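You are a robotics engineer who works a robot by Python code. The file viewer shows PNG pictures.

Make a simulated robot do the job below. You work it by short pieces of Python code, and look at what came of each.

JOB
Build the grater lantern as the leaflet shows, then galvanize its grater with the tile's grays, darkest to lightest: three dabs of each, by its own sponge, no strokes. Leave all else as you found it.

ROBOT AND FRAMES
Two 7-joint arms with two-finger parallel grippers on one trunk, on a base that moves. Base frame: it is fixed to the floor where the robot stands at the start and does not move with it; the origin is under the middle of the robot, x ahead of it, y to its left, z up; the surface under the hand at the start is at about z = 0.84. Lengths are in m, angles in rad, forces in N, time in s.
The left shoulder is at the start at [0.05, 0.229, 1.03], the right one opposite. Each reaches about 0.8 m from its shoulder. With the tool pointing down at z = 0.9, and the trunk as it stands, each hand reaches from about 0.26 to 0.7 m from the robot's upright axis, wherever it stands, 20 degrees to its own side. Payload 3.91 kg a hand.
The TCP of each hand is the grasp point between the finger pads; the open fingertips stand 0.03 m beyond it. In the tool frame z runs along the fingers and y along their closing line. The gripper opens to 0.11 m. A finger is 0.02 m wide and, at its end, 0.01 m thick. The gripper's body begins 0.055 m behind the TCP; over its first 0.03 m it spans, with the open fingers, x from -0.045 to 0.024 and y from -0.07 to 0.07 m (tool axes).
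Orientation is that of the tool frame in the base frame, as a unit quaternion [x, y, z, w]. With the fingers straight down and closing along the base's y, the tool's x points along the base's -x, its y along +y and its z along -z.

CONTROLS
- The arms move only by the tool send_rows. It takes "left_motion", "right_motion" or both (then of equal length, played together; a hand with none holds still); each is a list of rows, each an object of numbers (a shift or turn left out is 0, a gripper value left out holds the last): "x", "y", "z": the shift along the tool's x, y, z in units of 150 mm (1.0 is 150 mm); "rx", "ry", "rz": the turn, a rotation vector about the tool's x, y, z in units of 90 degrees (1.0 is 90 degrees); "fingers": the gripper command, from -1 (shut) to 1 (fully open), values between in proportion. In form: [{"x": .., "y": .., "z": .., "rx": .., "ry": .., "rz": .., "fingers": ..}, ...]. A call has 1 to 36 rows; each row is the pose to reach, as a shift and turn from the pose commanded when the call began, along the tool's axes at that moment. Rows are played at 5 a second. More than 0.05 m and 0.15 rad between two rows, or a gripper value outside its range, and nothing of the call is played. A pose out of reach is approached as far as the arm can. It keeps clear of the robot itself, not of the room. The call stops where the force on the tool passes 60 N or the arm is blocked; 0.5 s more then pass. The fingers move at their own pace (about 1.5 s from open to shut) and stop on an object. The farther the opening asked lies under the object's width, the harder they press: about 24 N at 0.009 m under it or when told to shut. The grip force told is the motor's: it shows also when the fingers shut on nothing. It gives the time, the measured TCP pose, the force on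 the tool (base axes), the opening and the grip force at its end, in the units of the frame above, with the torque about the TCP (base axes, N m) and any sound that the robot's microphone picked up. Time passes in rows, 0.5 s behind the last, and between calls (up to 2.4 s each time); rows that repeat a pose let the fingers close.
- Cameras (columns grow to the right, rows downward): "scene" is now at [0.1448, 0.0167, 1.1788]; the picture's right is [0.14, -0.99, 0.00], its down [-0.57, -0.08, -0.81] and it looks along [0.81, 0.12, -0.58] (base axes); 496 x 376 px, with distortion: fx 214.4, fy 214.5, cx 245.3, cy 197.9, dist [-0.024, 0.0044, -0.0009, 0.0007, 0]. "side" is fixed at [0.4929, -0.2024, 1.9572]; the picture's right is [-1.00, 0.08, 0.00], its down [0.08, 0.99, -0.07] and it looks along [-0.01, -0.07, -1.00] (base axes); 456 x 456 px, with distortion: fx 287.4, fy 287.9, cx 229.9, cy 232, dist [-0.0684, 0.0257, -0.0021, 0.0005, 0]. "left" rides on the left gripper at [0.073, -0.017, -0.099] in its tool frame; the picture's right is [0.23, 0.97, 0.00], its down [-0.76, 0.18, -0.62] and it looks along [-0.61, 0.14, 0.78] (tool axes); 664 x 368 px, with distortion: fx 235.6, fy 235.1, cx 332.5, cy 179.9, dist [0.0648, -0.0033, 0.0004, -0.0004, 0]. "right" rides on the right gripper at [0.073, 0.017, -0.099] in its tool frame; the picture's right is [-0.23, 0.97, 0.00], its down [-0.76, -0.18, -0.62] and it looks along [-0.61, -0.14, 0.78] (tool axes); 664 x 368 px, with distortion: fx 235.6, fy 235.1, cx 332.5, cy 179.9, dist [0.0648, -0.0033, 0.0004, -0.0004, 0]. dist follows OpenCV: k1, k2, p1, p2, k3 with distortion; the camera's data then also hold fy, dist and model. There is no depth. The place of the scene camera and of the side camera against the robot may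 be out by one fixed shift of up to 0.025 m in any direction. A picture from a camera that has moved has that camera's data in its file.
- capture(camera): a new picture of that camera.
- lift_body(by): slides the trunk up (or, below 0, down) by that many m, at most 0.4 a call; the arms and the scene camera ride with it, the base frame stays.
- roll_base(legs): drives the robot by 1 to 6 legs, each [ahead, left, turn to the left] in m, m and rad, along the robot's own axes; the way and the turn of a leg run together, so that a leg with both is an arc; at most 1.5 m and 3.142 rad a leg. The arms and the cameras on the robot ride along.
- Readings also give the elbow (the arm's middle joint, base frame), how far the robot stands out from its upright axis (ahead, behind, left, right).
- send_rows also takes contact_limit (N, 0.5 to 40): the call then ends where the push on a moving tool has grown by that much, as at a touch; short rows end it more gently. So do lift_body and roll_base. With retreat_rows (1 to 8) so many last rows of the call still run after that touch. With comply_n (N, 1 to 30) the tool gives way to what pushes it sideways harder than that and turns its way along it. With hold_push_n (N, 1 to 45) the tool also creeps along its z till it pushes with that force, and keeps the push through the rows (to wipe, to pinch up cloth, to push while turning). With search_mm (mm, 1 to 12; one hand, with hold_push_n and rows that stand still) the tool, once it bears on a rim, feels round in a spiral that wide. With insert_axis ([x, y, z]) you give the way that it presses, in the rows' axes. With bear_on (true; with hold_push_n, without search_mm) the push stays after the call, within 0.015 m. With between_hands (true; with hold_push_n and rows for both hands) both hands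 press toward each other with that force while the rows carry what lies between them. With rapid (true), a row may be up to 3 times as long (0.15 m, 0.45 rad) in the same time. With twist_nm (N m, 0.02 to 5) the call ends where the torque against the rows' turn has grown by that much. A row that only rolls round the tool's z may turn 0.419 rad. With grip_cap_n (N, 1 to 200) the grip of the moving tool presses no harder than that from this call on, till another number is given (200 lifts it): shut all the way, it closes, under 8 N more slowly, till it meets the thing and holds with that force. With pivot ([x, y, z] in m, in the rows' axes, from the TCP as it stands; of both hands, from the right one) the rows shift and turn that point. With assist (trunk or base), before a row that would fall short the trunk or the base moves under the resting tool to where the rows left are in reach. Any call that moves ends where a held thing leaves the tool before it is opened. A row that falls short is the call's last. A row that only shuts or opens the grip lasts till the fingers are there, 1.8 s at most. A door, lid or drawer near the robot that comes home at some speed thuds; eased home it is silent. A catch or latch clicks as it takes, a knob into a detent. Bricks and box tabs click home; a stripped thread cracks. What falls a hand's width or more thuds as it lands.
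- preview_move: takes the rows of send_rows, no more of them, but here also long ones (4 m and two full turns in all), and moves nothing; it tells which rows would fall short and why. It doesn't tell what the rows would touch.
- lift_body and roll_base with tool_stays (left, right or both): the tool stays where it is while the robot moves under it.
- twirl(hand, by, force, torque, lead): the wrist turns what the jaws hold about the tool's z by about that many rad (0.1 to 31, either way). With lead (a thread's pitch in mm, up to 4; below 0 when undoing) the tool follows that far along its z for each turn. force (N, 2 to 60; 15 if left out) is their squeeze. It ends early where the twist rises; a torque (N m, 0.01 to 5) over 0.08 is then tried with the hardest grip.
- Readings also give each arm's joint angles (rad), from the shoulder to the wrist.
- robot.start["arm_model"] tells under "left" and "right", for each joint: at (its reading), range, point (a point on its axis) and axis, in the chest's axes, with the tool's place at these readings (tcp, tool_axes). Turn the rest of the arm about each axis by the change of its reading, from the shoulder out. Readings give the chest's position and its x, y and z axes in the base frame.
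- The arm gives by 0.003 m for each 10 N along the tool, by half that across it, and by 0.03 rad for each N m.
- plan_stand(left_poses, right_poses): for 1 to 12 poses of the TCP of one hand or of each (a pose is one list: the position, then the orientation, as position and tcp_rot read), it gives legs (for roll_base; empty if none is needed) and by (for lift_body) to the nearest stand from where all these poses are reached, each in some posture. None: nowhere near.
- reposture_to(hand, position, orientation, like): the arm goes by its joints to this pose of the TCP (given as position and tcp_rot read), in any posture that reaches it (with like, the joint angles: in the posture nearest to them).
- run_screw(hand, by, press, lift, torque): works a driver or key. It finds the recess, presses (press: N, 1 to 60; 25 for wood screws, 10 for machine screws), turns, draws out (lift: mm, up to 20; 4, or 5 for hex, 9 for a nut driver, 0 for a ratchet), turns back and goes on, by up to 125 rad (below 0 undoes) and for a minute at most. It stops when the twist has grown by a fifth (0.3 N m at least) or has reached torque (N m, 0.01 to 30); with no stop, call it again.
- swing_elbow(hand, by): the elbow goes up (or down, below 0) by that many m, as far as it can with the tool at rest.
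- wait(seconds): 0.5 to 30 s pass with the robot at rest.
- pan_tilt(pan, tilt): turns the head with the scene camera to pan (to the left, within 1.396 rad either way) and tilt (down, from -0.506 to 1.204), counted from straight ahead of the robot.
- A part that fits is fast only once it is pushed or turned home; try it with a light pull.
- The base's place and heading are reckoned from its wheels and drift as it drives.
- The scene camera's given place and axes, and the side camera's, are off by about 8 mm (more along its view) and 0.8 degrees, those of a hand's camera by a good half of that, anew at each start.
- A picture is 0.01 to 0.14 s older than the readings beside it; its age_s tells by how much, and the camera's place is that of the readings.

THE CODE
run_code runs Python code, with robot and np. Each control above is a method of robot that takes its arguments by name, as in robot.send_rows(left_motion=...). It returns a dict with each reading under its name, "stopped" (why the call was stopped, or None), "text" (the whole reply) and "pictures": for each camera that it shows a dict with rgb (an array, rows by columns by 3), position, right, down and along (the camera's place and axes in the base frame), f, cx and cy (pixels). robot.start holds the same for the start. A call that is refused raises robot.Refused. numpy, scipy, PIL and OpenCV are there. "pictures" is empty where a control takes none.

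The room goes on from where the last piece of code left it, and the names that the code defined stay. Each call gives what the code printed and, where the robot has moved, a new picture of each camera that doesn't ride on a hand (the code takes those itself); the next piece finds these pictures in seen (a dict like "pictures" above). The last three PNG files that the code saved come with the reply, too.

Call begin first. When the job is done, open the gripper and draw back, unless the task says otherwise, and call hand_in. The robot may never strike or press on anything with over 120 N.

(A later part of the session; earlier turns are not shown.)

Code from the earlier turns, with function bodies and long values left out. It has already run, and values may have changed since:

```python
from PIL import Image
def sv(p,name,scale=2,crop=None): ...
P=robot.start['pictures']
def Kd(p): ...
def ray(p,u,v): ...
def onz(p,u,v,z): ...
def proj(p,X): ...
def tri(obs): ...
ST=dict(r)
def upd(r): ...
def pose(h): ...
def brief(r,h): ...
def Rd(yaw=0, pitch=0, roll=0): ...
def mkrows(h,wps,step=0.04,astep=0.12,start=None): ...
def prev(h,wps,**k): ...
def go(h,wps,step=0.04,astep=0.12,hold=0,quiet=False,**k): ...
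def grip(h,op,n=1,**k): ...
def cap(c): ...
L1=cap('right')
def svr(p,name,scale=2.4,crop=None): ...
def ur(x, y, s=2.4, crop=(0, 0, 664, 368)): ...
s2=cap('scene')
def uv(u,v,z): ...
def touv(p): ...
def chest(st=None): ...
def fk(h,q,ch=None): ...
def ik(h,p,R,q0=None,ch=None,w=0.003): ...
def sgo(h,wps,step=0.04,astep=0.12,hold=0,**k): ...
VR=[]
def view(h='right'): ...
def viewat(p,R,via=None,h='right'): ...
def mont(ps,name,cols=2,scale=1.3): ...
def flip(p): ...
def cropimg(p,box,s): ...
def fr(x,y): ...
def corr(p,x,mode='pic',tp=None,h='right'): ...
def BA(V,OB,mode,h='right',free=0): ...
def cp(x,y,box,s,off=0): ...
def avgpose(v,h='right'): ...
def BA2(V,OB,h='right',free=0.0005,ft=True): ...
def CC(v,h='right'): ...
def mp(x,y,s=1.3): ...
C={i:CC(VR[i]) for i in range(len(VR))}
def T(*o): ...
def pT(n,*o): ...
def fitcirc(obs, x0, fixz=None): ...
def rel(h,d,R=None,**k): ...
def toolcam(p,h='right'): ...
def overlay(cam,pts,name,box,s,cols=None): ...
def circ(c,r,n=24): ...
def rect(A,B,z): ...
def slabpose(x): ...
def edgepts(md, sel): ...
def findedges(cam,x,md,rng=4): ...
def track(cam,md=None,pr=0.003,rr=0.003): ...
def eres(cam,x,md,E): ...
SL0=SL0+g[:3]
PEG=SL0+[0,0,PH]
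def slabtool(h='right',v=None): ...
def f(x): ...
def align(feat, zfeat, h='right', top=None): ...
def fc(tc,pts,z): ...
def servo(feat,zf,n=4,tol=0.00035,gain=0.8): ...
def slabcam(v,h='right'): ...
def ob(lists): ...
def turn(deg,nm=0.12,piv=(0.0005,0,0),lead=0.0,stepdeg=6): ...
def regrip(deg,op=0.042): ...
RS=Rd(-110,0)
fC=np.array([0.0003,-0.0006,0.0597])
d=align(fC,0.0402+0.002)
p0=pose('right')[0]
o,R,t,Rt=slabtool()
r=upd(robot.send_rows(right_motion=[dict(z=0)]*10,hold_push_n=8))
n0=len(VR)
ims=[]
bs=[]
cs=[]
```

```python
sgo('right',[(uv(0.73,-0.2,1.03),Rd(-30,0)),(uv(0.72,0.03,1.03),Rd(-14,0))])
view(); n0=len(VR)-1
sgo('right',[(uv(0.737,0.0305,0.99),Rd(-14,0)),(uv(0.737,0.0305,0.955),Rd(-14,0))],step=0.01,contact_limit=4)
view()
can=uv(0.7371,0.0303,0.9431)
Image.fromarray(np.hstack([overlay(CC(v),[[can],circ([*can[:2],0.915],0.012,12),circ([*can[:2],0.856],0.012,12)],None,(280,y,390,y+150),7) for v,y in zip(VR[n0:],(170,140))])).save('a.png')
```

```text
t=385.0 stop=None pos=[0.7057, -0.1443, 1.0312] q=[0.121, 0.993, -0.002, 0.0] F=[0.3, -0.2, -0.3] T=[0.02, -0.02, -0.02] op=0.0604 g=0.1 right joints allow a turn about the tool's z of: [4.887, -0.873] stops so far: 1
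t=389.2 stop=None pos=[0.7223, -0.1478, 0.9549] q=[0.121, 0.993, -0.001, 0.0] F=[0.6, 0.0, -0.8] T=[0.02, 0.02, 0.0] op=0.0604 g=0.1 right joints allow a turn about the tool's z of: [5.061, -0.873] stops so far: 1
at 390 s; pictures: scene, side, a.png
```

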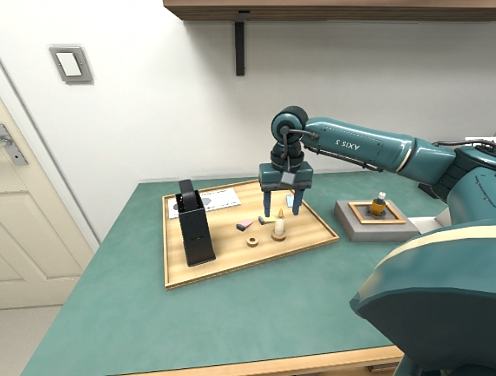

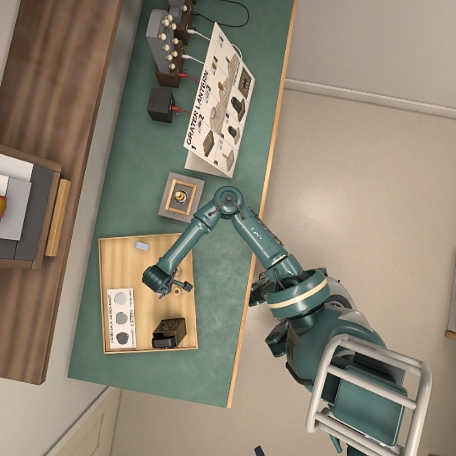

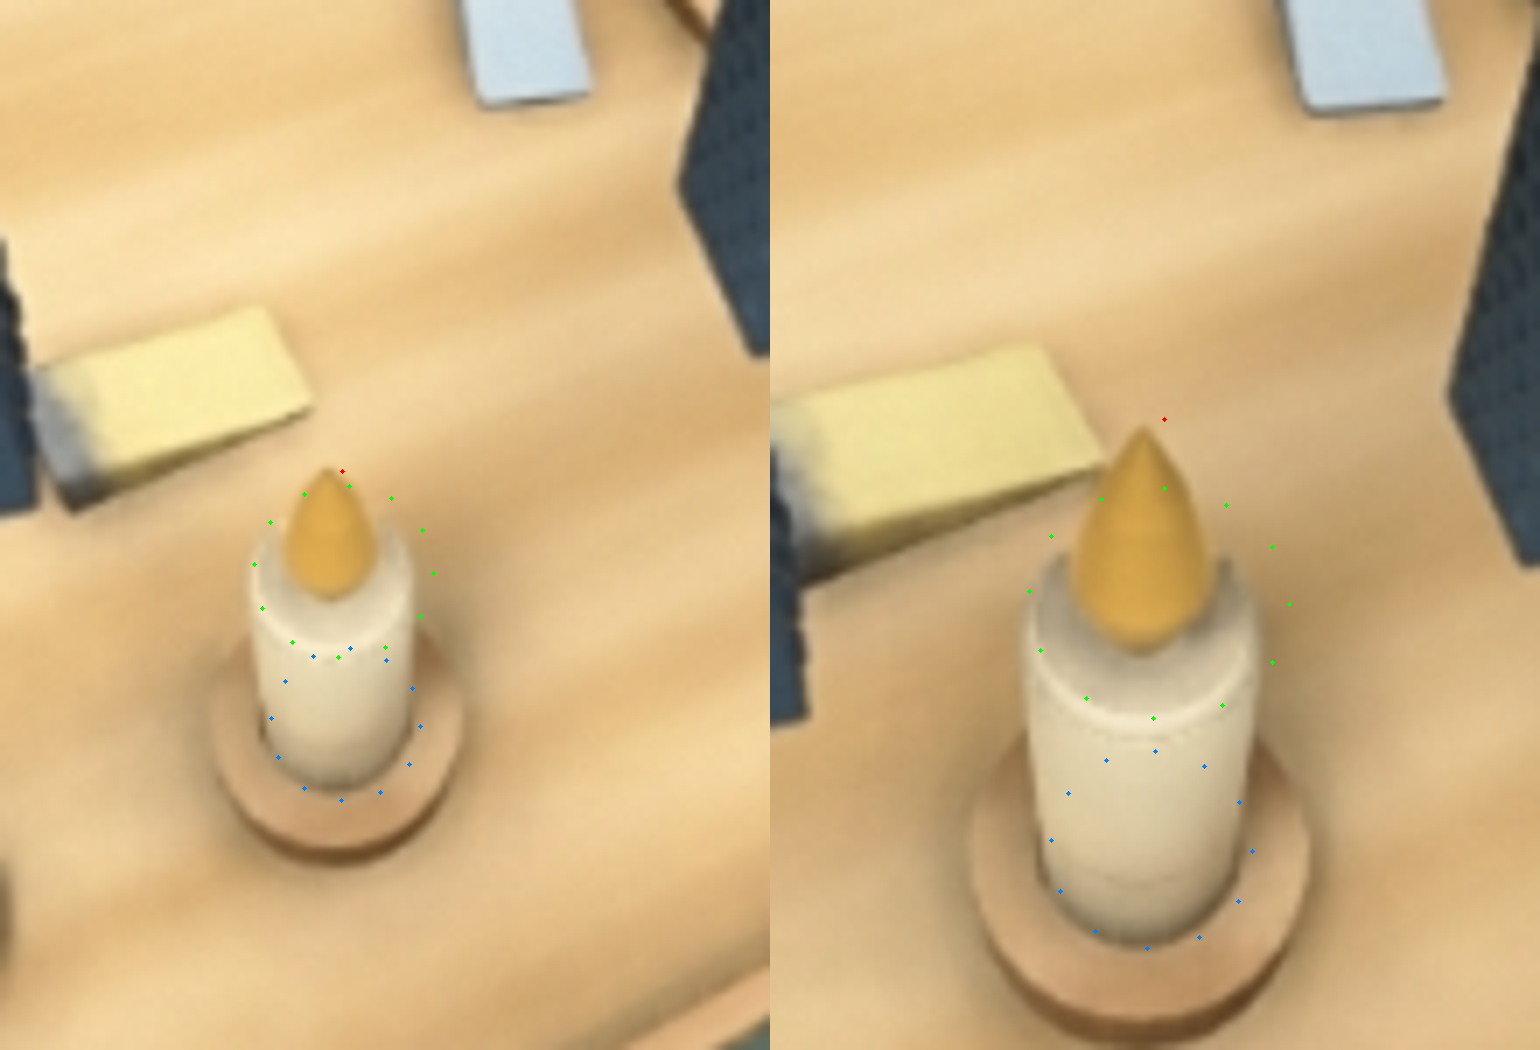

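```python
can=uv(0.7368,0.0318,0.943)
sgo('right',[([*can[:2],0.95],Rd(-14,0)),([*can[:2],0.912],Rd(-14,0))],step=0.006,contact_limit=4)
p=view(); A=cropimg(p,(290,110,380,290),6)
grip('right',0.0,n=3,grip_cap_n=18)
p=view(); brief(ST,'right'); zK0=pose('right')[0][2]; B=cropimg(p,(290,110,380,290),6)
rel('right',[0,0,0.025],step=0.002,contact_limit=5)
p=view(); pK1=p
Image.fromarray(np.hstack([A,B,cropimg(p,(290,110,380,290),6)])).save('a.png')
```

```text
t=391.9 stop=None pos=[0.7229, -0.1483, 0.9109] q=[0.122, 0.992, 0.003, -0.001] F=[-0.2, 0.2, -0.9] T=[-0.02, 0.02, 0.0] op=0.0604 g=0.1 right joints allow a turn about the tool's z of: [5.061, -0.873] stops so far: 1
t=394.3 stop=None pos=[0.7229, -0.1483, 0.9109] q=[0.122, 0.992, 0.003, -0.001] F=[-0.4, 0.3, 0.3] T=[0.03, -0.03, -0.03] op=0.022 g=16.7 right joints allow a turn about the tool's z of: [5.061, -0.873] stops so far: 1
t=394.8 stop=None pos=[0.7229, -0.1483, 0.9109] q=[0.122, 0.992, 0.003, -0.001] F=[-0.4, -1.5, -0.3] T=[-0.01, -0.02, -0.03] op=0.022 g=16.5 stops so far: 1
t=397.8 stop=None pos=[0.7226, -0.1496, 0.9359] q=[0.122, 0.992, 0.003, -0.001] F=[0.4, 0.8, -0.1] T=[0.01, 0.0, -0.01] op=0.022 g=16.1 right joints allow a turn about the tool's z of: [5.061, -0.873] stops so far: 1
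at 398 s; pictures: scene, side, a.png
```

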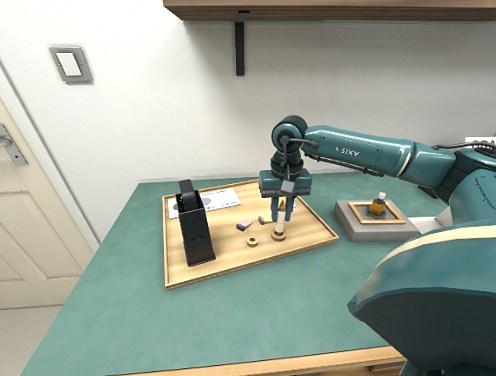

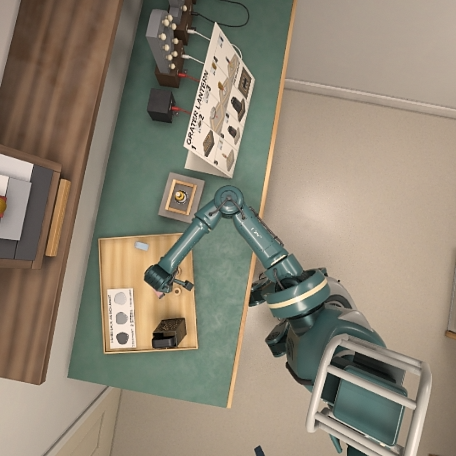

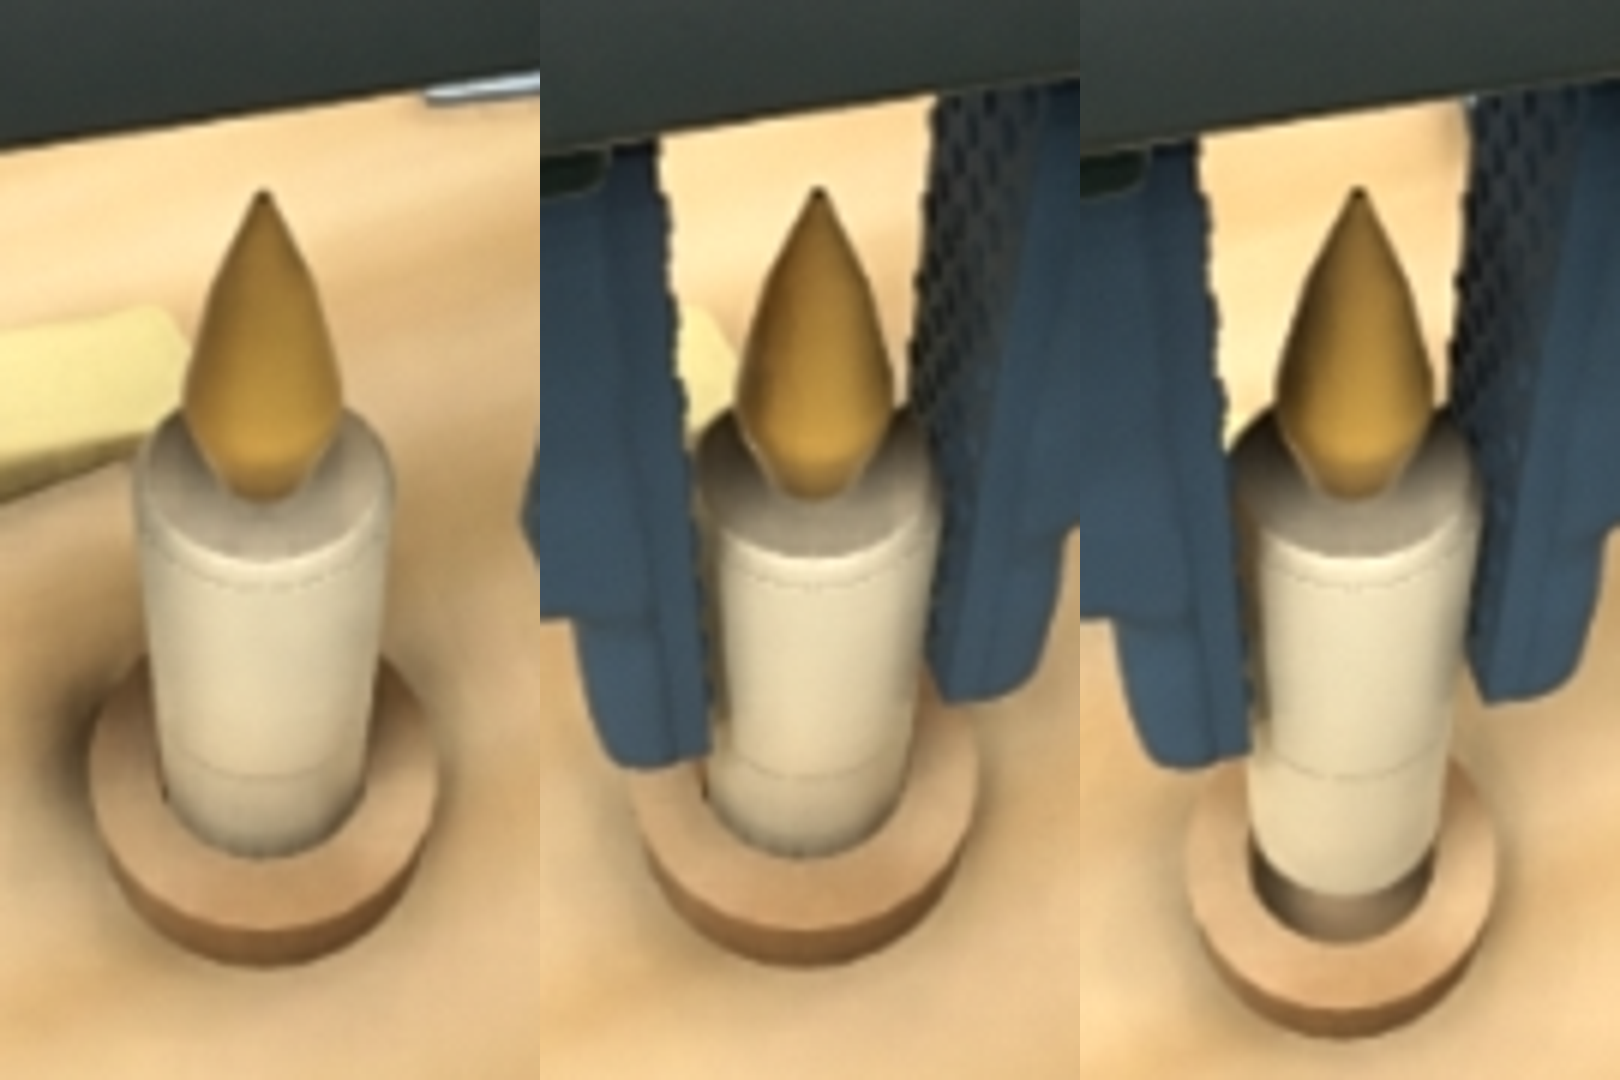

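```python
tc=toolcam(pK1); bx=(290,110)
for z_ in (-0.031,-0.0325,-0.034): print('tip',onz(tc,*cp(1358,188,bx,6,1080),z_))
bot=[(1248,815),(1262,858),(1298,886),(1342,896),(1388,887),(1422,858),(1440,812)]
for z_ in (0.063,0.0645,0.066): print('bot',z_,*fc(tc,[cp(*q,bx,6,1080) for q in bot],z_))
top=[(1232,490),(1265,535),(1305,558),(1355,567),(1410,555),(1452,522),(1478,475),(1455,420),(1270,420)]
for z_ in (-0.003,-0.004,-0.005): print('top',z_,*fc(tc,[cp(*q,bx,6,1080) for q in top],z_))
sgo('right',[([*can[:2],1.04],Rd(-14,0)),(uv(0.75,-0.08,1.045),Rd(-55,0)),([*PEG[:2],1.04],RS),([*PEG[:2],1.025],RS)],step=0.025)
print(touv(np.array(ST['right_elbow'])))
```

```text
tip [ 0.001 -0.    -0.031]
tip [ 0.0027  0.0004 -0.0325]
tip [ 0.0044  0.0009 -0.034 ]
bot 0.063 [0.0012 0.0003 0.0115] 0.00010163158413332899
bot 0.0645 [0.0005 0.0001 0.0116] 0.00010260175229955707
bot 0.066 [-0.0002 -0.      0.0117] 0.00010357192047350802
top -0.003 [0.0031 0.0002 0.0097] 0.0003782925470566368
top -0.004 [0.0039 0.0004 0.0096] 0.0003741416440907926
top -0.005 [0.0047 0.0006 0.0095] 0.0003699907411249995
t=402.8 stop=None pos=[0.6785, -0.4214, 1.0269] q=[0.82, 0.573, -0.002, 0.0] F=[0.2, -0.4, -0.3] T=[-0.02, 0.01, 0.0] op=0.022 g=16.1 right joints allow a turn about the tool's z of: [4.189, -1.745] stops so far: 1
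[ 0.4704 -0.293   1.1484]
at 403 s; pictures: scene, side
```

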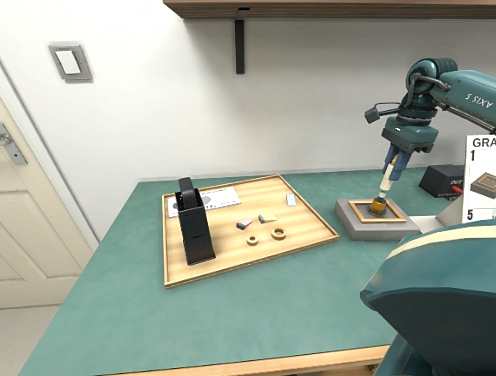

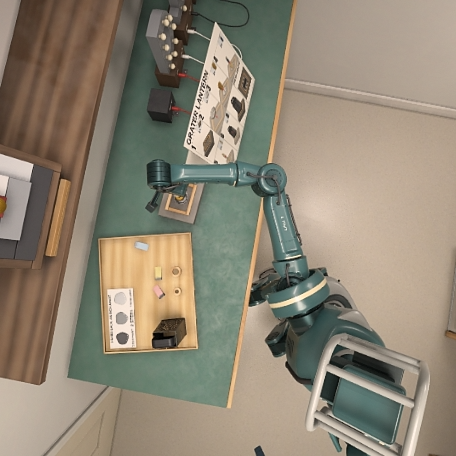

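```python
fK=np.array([0.0004,0.0001,0.0647])
servo(fK,0.066+0.004,n=6,tol=0.0004,gain=0.6)
o,R,t,Rt=slabtool()
A=overlay(CC(VR[-1]),[circ(o+[0,0,0.066],0.007,16),circ(t+Rt.apply(fK),0.0116,16)],None,(290,160,380,310),7);
rel('right',[0,0,-0.011],step=0.001,contact_limit=3)
view(); brief(ST,'right'); align(fK,0.066)
o,R,t,Rt=slabtool()
B=overlay(CC(VR[-1]),[circ(o+[0,0,0.066],0.007,16),circ(t+Rt.apply(fK),0.0116,16)],None,(290,160,380,310),7);
Image.fromarray(np.hstack([A,B])).save('a.png')
```

```text
track [ 0.0007 -0.0001  0.0002  0.0001 -0.      0.0003] 180 0.15
off [-0.0001 -0.0017 -0.0092]
track [ 0.0008 -0.0002  0.0001  0.0001  0.0005 -0.0001] 155 0.18
off [ 0.0001 -0.0003  0.0002]
track [ 0.0008 -0.0002  0.0001  0.0001  0.0005 -0.0001] 155 0.18
t=407.2 stop=None pos=[0.6775, -0.4224, 1.0054] q=[0.819, 0.574, -0.001, 0.0] F=[-1.0, -0.1, 0.4] T=[-0.03, 0.03, 0.02] op=0.022 g=16.3 right joints allow a turn about the tool's z of: [4.189, -1.745] stops so far: 1
t=407.7 stop=None pos=[0.6775, -0.4225, 1.0054] q=[0.819, 0.574, -0.001, 0.0] F=[-0.7, 0.8, -0.7] T=[0.01, -0.01, 0.03] op=0.022 g=16.2 stops so far: 1
track [ 0.0005  0.0002  0.     -0.      0.      0.0009] 173 0.13
off [-0.0004 -0.0003  0.0073]
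track [ 0.0005  0.0002  0.     -0.      0.      0.0009] 173 0.13
at 408 s; pictures: scene, side, a.png
```

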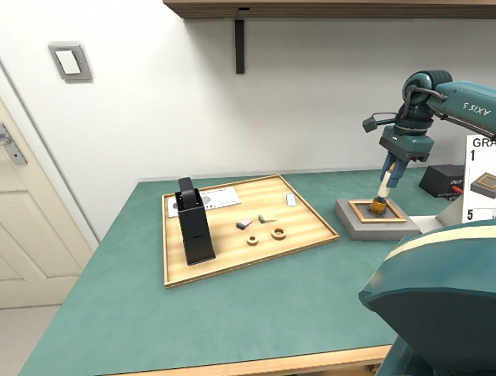

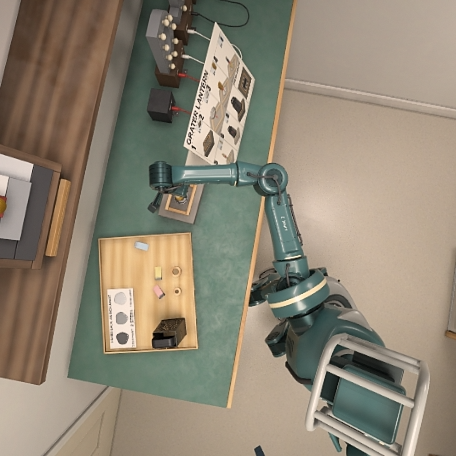

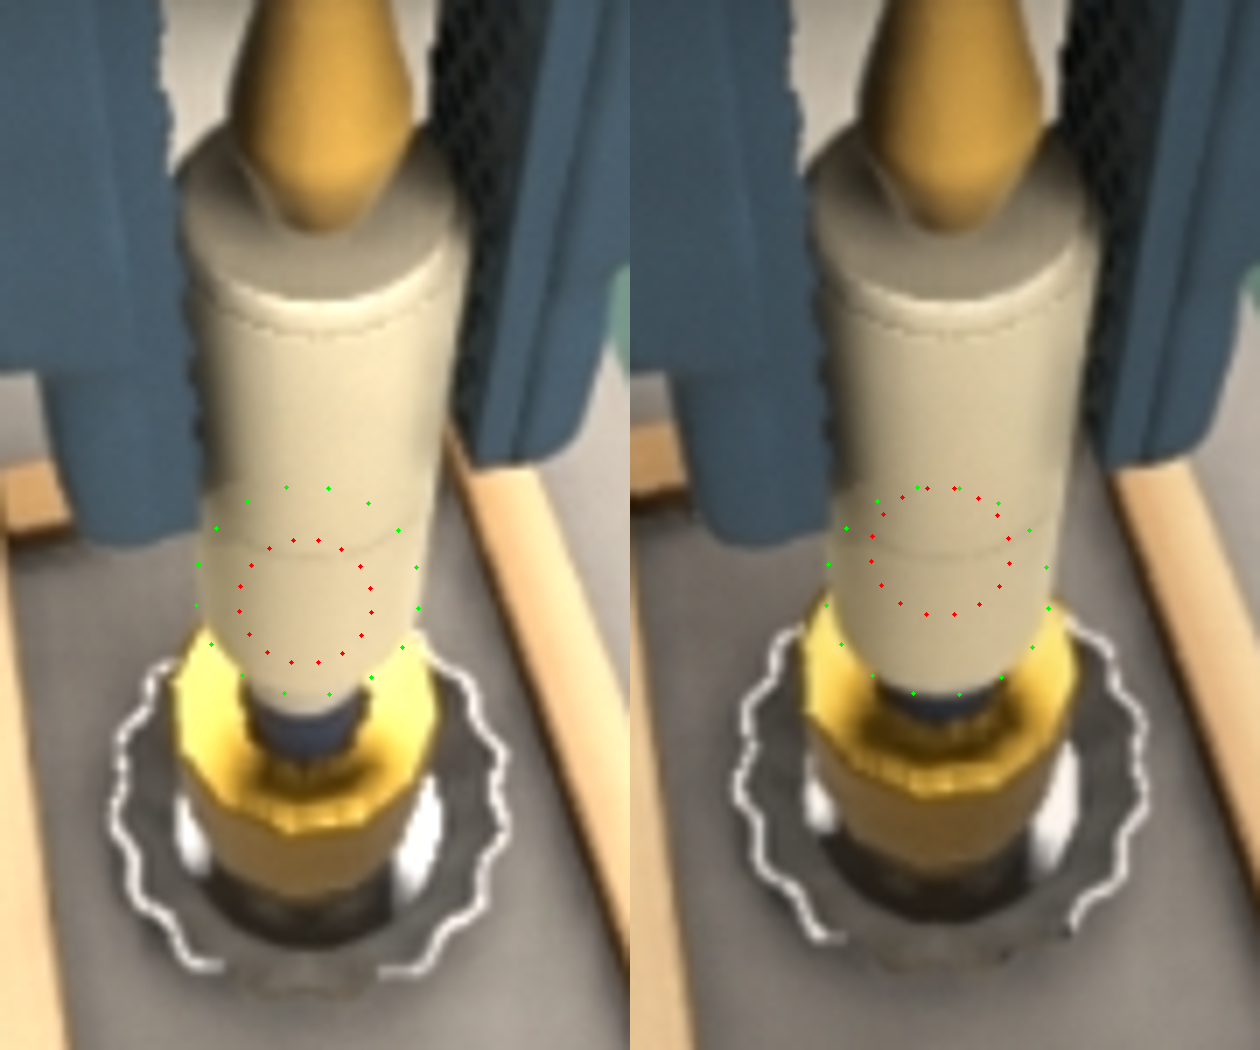

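```python
rel('right',[0,0,-0.026],step=0.001,contact_limit=5)
view(); brief(ST,'right'); align(fK,0.0402)
o,R,t,Rt=slabtool()
overlay(CC(VR[-1]),[circ(t+Rt.apply(fK),0.0116,16)],'a.png',(270,110,400,310),6);
```

```text
t=413.0 stop=stopped in row 24 (right hand): the force on the tool changed by as much as was asked; the commanded pose now lies on the row's line, as far along as the tool got pos=[0.6767, -0.4247, 0.9876] q=[0.82, 0.573, -0.001, 0.0] F=[0.0, -0.8, -0.1] T=[0.01, -0.04, 0.0] op=0.022 g=16.8 right joints allow a turn about the tool's z of: [4.189, -1.745] heard: snap stops so far: 1 stopped in row 24 (right hand): the force on the tool changed by as much as was asked; the commanded pose now lies on the row's line, as far along as the tool got
t=413.5 stop=None pos=[0.6767, -0.4246, 0.9876] q=[0.82, 0.573, -0.001, 0.0] F=[0.4, -2.1, 1.1] T=[0.05, -0.06, 0.02] op=0.022 g=16.5 stops so far: 1
track [-0.     -0.0009 -0.      0.0001  0.0001 -0.    ] 165 0.2
off [-0.0002  0.0002 -0.    ]
track [-0.     -0.0009 -0.      0.0001  0.0001 -0.    ] 165 0.2
at 414 s; pictures: scene, side, a.png
```

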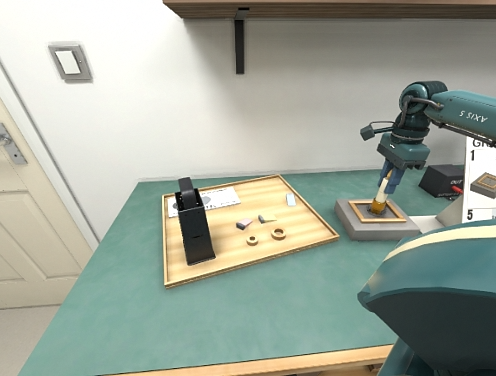

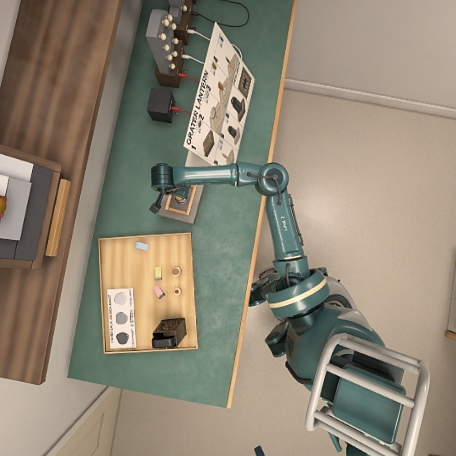

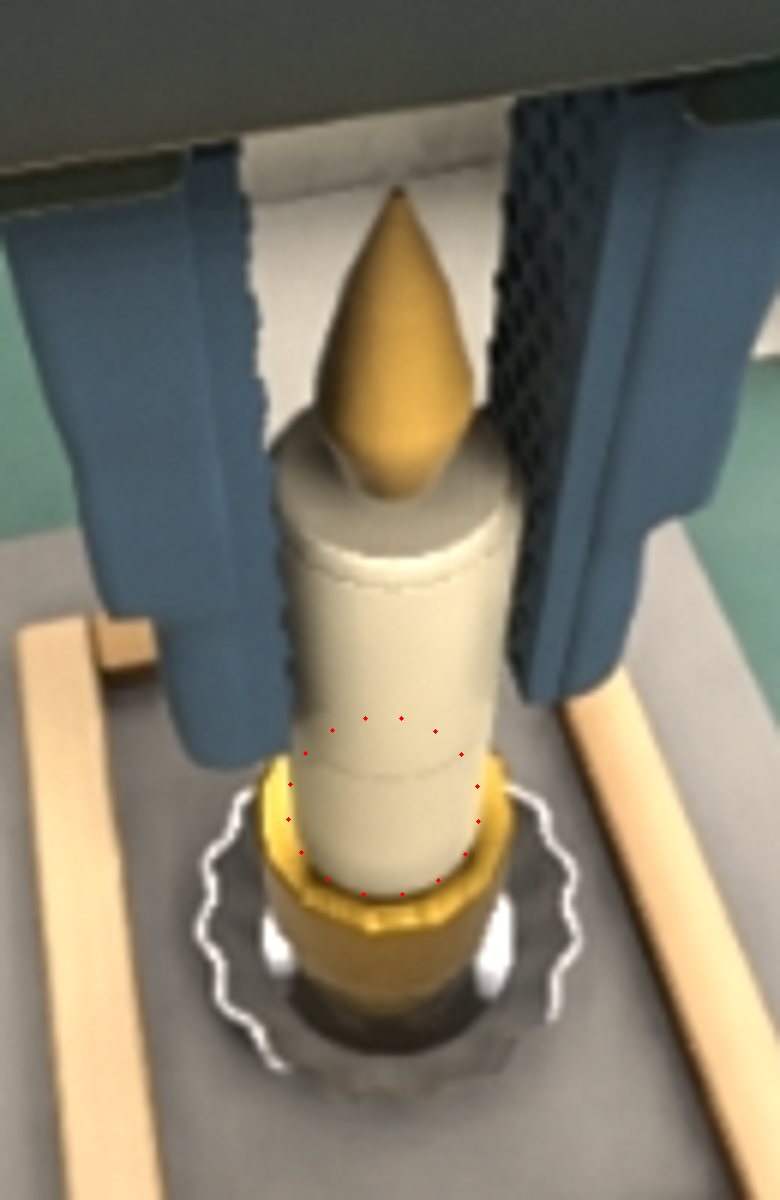

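```python
r=upd(robot.send_rows(right_motion=[dict(z=0)]*8,hold_push_n=7)); brief(r,'right')
view(); align(fK,0.0402)
rel('right',[0,0,0.002],step=0.0005); view(); brief(ST,'right'); align(fK,0.0402)
rel('right',[0,0,0.003],step=0.0004,contact_limit=2)
view(); brief(ST,'right'); align(fK,0.0402)
```

```text
t=415.3 stop=None pos=[0.6766, -0.4246, 0.9876] q=[0.82, 0.573, -0.001, 0.0] F=[0.7, -4.1, 6.8] T=[0.02, 0.02, 0.01] op=0.022 g=16.4 right joints allow a turn about the tool's z of: [4.189, -1.745] stops so far: 1
track [-0.0002 -0.0009 -0.0002  0.0001  0.0002 -0.0001] 169 0.14
off [-0.0002  0.0002 -0.0002]
t=416.9 stop=None pos=[0.6766, -0.4246, 0.9876] q=[0.82, 0.573, -0.001, 0.0] F=[-0.1, -4.2, 4.3] T=[0.02, -0.01, 0.06] op=0.022 g=16.7 right joints allow a turn about the tool's z of: [4.189, -1.745] stops so far: 1
t=417.4 stop=None pos=[0.6766, -0.4246, 0.9876] q=[0.82, 0.573, -0.001, 0.0] F=[-0.5, -3.2, 3.5] T=[0.02, -0.01, 0.01] op=0.022 g=16.8 stops so far: 1
track [-0.0002 -0.0009 -0.0001  0.0002  0.0002  0.0001] 169 0.18
off [-0.0003  0.0002 -0.0001]
t=418.9 stop=stopped in row 5 (right hand): the force on the tool changed by as much as was asked; the commanded pose now lies on the row's line, as far along as the tool got pos=[0.6767, -0.4246, 0.9876] q=[0.82, 0.573, -0.001, 0.0] F=[-0.6, -3.4, -0.5] T=[-0.01, 0.0, 0.02] op=0.022 g=16.8 right joints allow a turn about the tool's z of: [4.189, -1.745] stops so far: 1 stopped in row 5 (right hand): the force on the tool changed by as much as was asked; the commanded pose now lies on the row's line, as far along as the tool got
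t=419.4 stop=None pos=[0.6767, -0.4246, 0.9876] q=[0.82, 0.573, -0.001, 0.0] F=[-1.5, -2.8, -0.2] T=[0.03, -0.04, -0.04] op=0.022 g=16.2 stops so far: 1
track [-0.     -0.0009 -0.0002 -0.0002  0.0002 -0.0001] 167 0.15
off [-0.0002  0.0002 -0.0002]
at 419 s; pictures: scene, side
```

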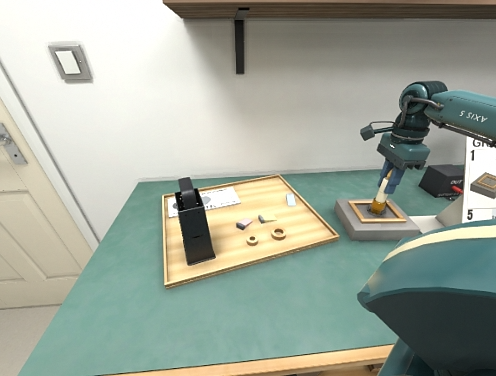

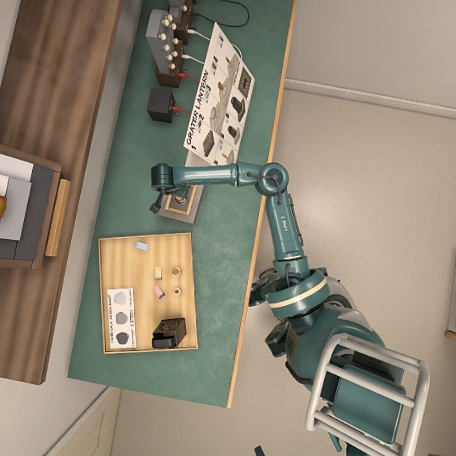

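```python
rel('right',[0,0,0.0012],step=0.0004,hold=2)
view(); brief(ST,'right'); align(fK,0.0402)
```

```text
t=420.5 stop=None pos=[0.6767, -0.4246, 0.9876] q=[0.82, 0.573, -0.001, 0.0] F=[-0.9, -2.6, -1.4] T=[0.03, -0.07, 0.01] op=0.022 g=16.1 right joints allow a turn about the tool's z of: [4.189, -1.745] stops so far: 1
t=421.0 stop=None pos=[0.6767, -0.4246, 0.9876] q=[0.82, 0.573, -0.001, 0.0] F=[-0.6, -2.3, -1.5] T=[0.04, -0.05, 0.0] op=0.022 g=16.2 stops so far: 1
track [-0.     -0.0009 -0.0001  0.0001  0.0001  0.0002] 171 0.15
off [-0.0002  0.0002 -0.0001]
at 421 s; pictures: scene, side
```

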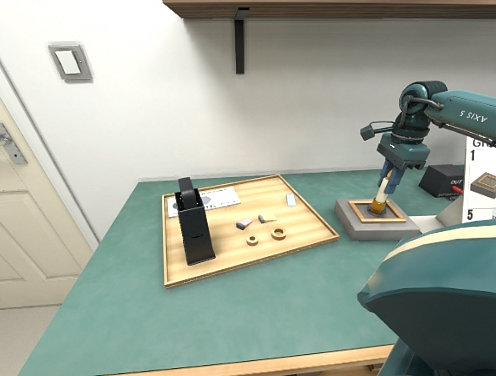

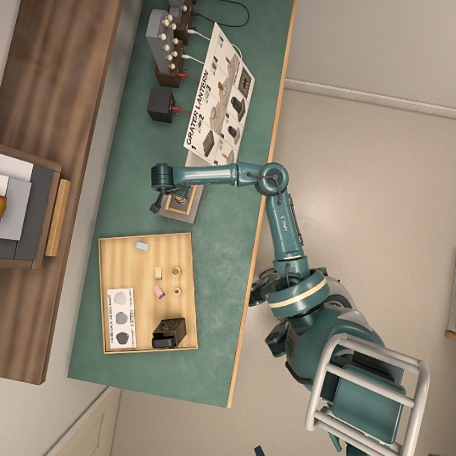

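```python
rel('right',[0,0,-0.0008])
grip('right',0.05,n=4)
rel('right',[0,0,0.085],step=0.012)
p=view(); svr(p,'a.png',4,(200,0,460,240)); slabtool()
X,e=tri([(s2,454/2.5,372/2.5),(P['side'],42,384)]); print('shelf corner',touv(X),e)
print(touv(onz(P['side'],123,0,X[2])))
svr(L1,'b.png',12,(270,70,400,190))
```

```text
t=421.4 stop=None pos=[0.6767, -0.4246, 0.9876] q=[0.82, 0.573, -0.001, 0.0] F=[-0.5, -2.8, 1.3] T=[0.0, -0.02, -0.03] op=0.022 g=16.2 right joints allow a turn about the tool's z of: [4.189, -1.745] stops so far: 1
t=422.8 stop=None pos=[0.6763, -0.4224, 0.9878] q=[0.82, 0.573, -0.001, 0.0] F=[0.1, -0.3, 0.1] T=[-0.02, 0.0, -0.03] op=0.0499 g=0.1 right joints allow a turn about the tool's z of: [4.189, -1.745] stops so far: 1
t=424.8 stop=None pos=[0.677, -0.422, 1.0736] q=[0.819, 0.574, -0.001, 0.0] F=[0.7, 0.0, -0.2] T=[0.02, 0.0, 0.03] op=0.0499 g=0.1 right joints allow a turn about the tool's z of: [4.189, -1.745] stops so far: 1
track [ 0.0003 -0.      0.0019  0.0004 -0.0001 -0.0005] 211 0.35
shelf corner [0.8633 0.2543 1.37  ] [0.0019, 0.0019]
[ 0.8589 -0.5923  1.37  ]
at 425 s; pictures: scene, side, a.png, b.png
```

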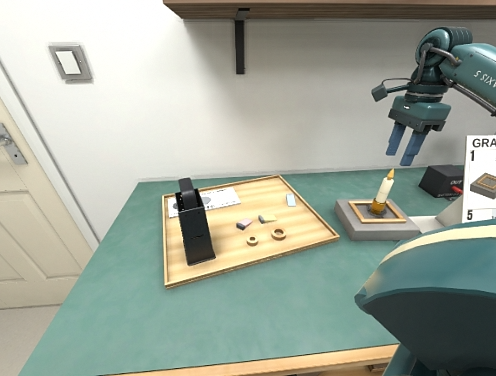

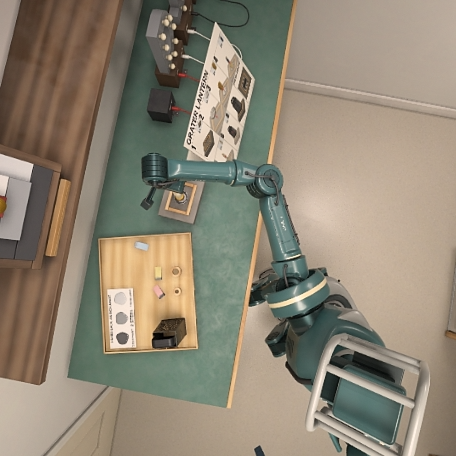

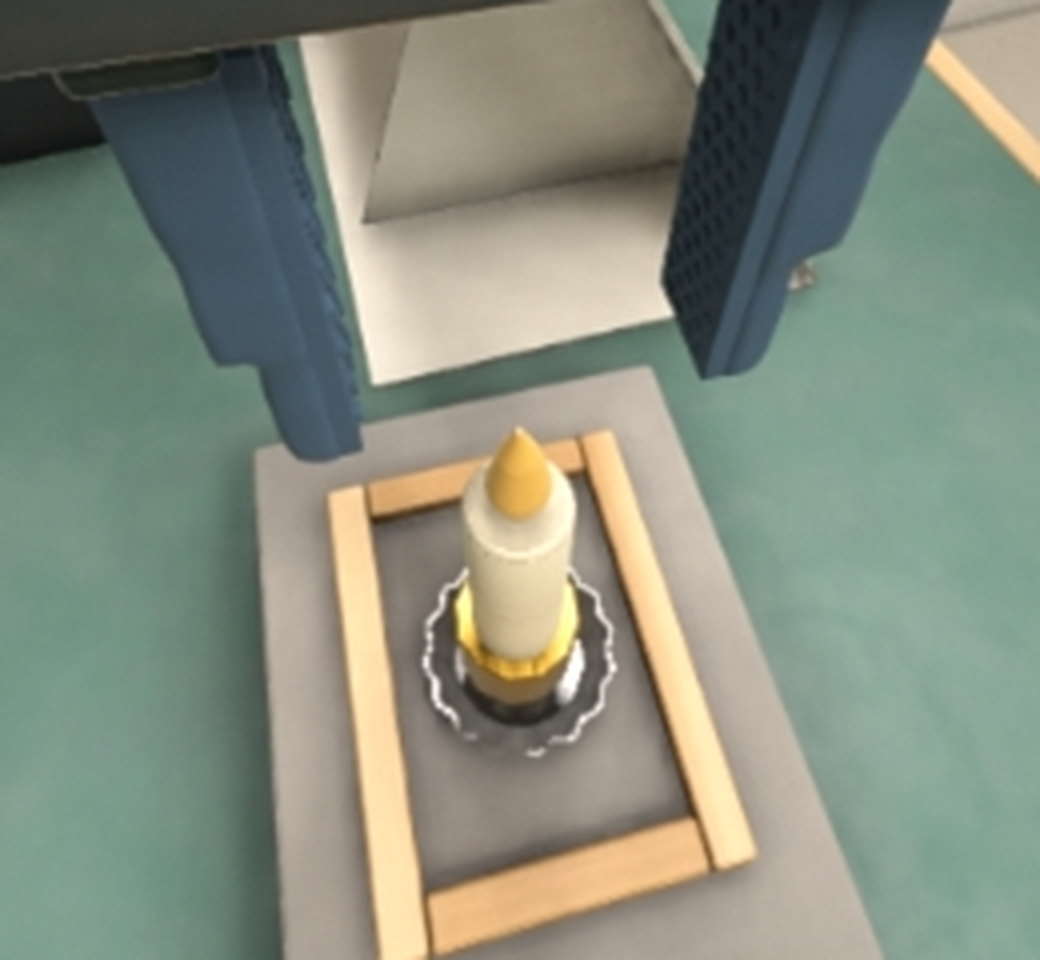

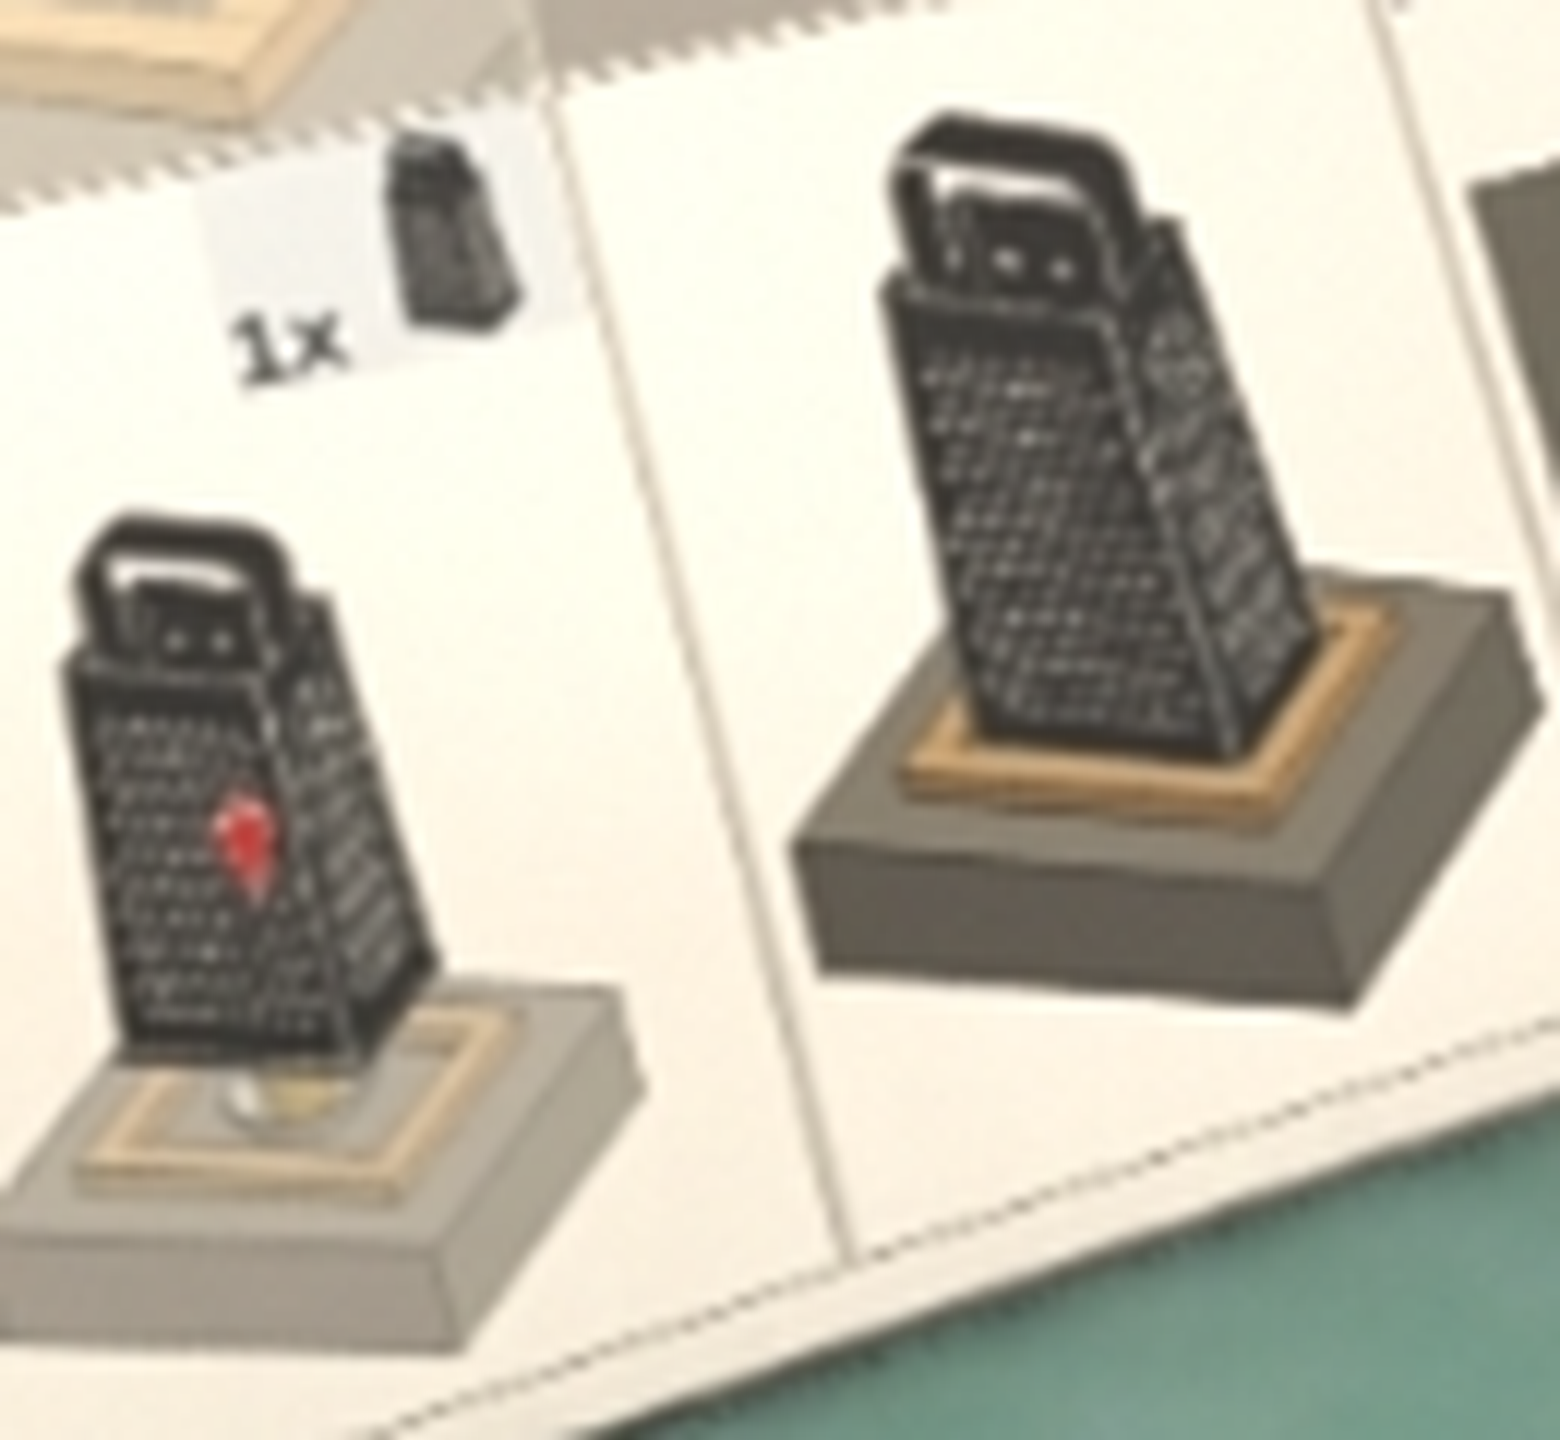

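```python
sgo('right',[(uv(0.72,-0.2,1.085),Rd(-100,0))])
print(ST['trunk travel left (down, up)'])
r=upd(robot.lift_body(by=0.13)); brief(r,'right'); print(ST['chest position'])
sgo('right',[(uv(0.70,0.05,1.17),Rd(-40,0)),(uv(0.68,0.20,1.12),Rd(10,0))])
grip('right',0.07,n=3)
n0=len(VR)
view()
viewat(uv(0.66,0.23,1.09),Rd(1.5,0))
viewat(uv(0.711,0.242,1.085),Rd(1.5,0))
viewat(uv(0.70,0.20,1.10),Rd(45,-5))
mont([v[0] for v in VR[n0:]],'a.png'); print(n0)
```

```text
t=426.2 stop=None pos=[0.6504, -0.3675, 1.0855] q=[0.766, 0.643, 0.001, 0.002] F=[0.6, 0.7, 0.0] T=[0.02, -0.04, -0.02] op=0.0499 g=0.1 right joints allow a turn about the tool's z of: [4.712, -1.745] stops so far: 1
[-0.339, 0.164]
t=428.3 stop=None pos=[0.649, -0.3672, 1.2152] q=[0.766, 0.643, 0.001, 0.0] F=[-0.2, -0.7, 0.1] T=[0.02, 0.03, 0.03] op=0.0499 g=0.0 stops so far: 1
[0.2104, 0.1079, 1.2492]
t=432.2 stop=None pos=[0.707, 0.0293, 1.1185] q=[-0.089, 0.996, 0.0, 0.0] F=[0.2, -0.6, 0.2] T=[0.02, -0.04, 0.02] op=0.0499 g=0.0 right joints allow a turn about the tool's z of: [5.236, -0.873] stops so far: 1
t=433.4 stop=None pos=[0.7069, 0.0291, 1.1186] q=[-0.089, 0.996, 0.0, 0.0] F=[0.4, 0.0, 0.1] T=[0.01, 0.05, -0.02] op=0.0702 g=0.0 right joints allow a turn about the tool's z of: [5.236, -0.873] stops so far: 1
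108 [0.6615 0.2309 1.0907] elbow [ 0.6182 -0.041   1.4039] [-0.867, 2.478, 0.744, 1.874, -1.112, 1.126, -1.936]
109 [0.7106 0.2411 1.0844] elbow [ 0.6249 -0.0226  1.3873] [-0.955, 2.513, 0.754, 1.665, -1.08, 1.155, -2.086]
110 [0.7004 0.1999 1.1006] elbow [ 0.6241 -0.0636  1.3781] [-0.934, 2.382, 0.82, 1.745, -1.134, 1.319, -2.834]
107
at 439 s; pictures: scene, side, a.png
```

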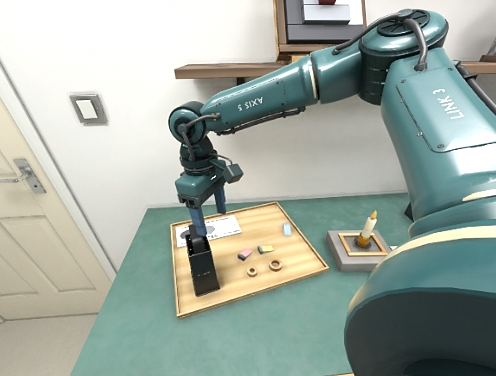

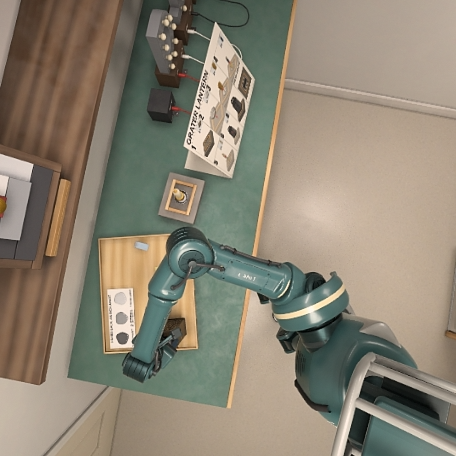

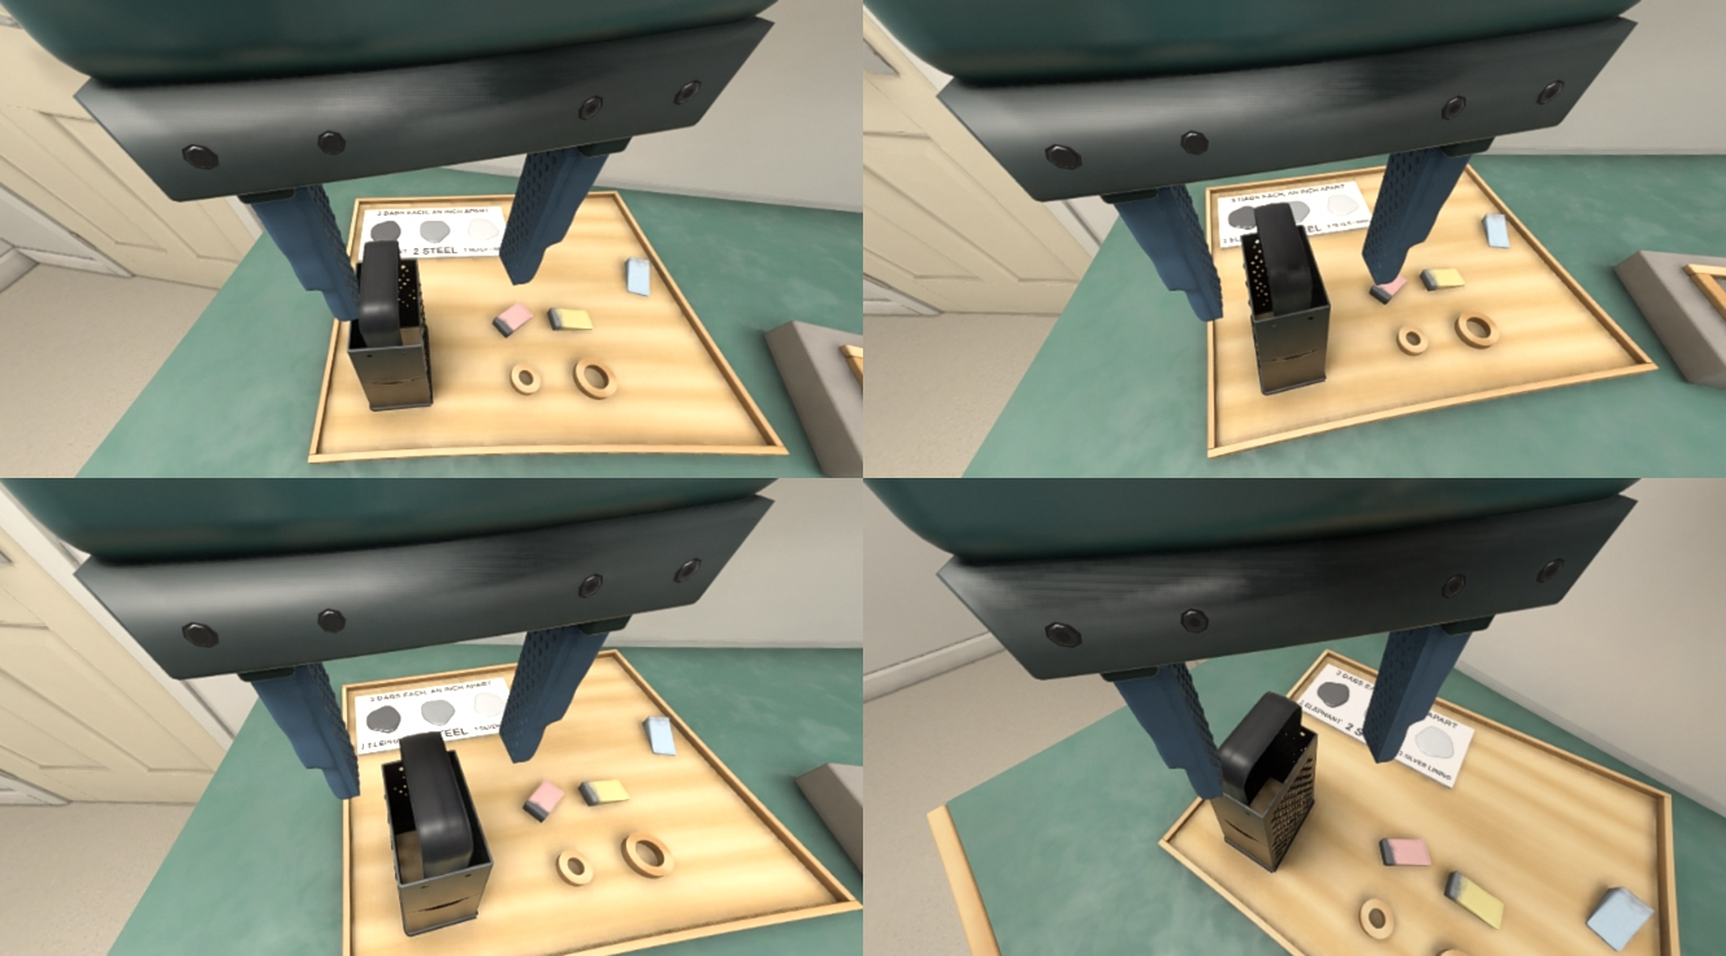

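```python
for i in range(len(VR)): C[i]=CC(VR[i])
GB=[(255,175),(280,145),(280,185),(260,155)]
Image.fromarray(np.hstack([cropimg(VR[107+k][0],(*GB[k],GB[k][0]+110,GB[k][1]+175),7) for k in (0,1)])).save('a.png')
Image.fromarray(np.hstack([cropimg(VR[107+k][0],(*GB[k],GB[k][0]+110,GB[k][1]+175),7) for k in (2,3)])).save('b.png')
```

```text
at 439 s; pictures: a.png, b.png
```

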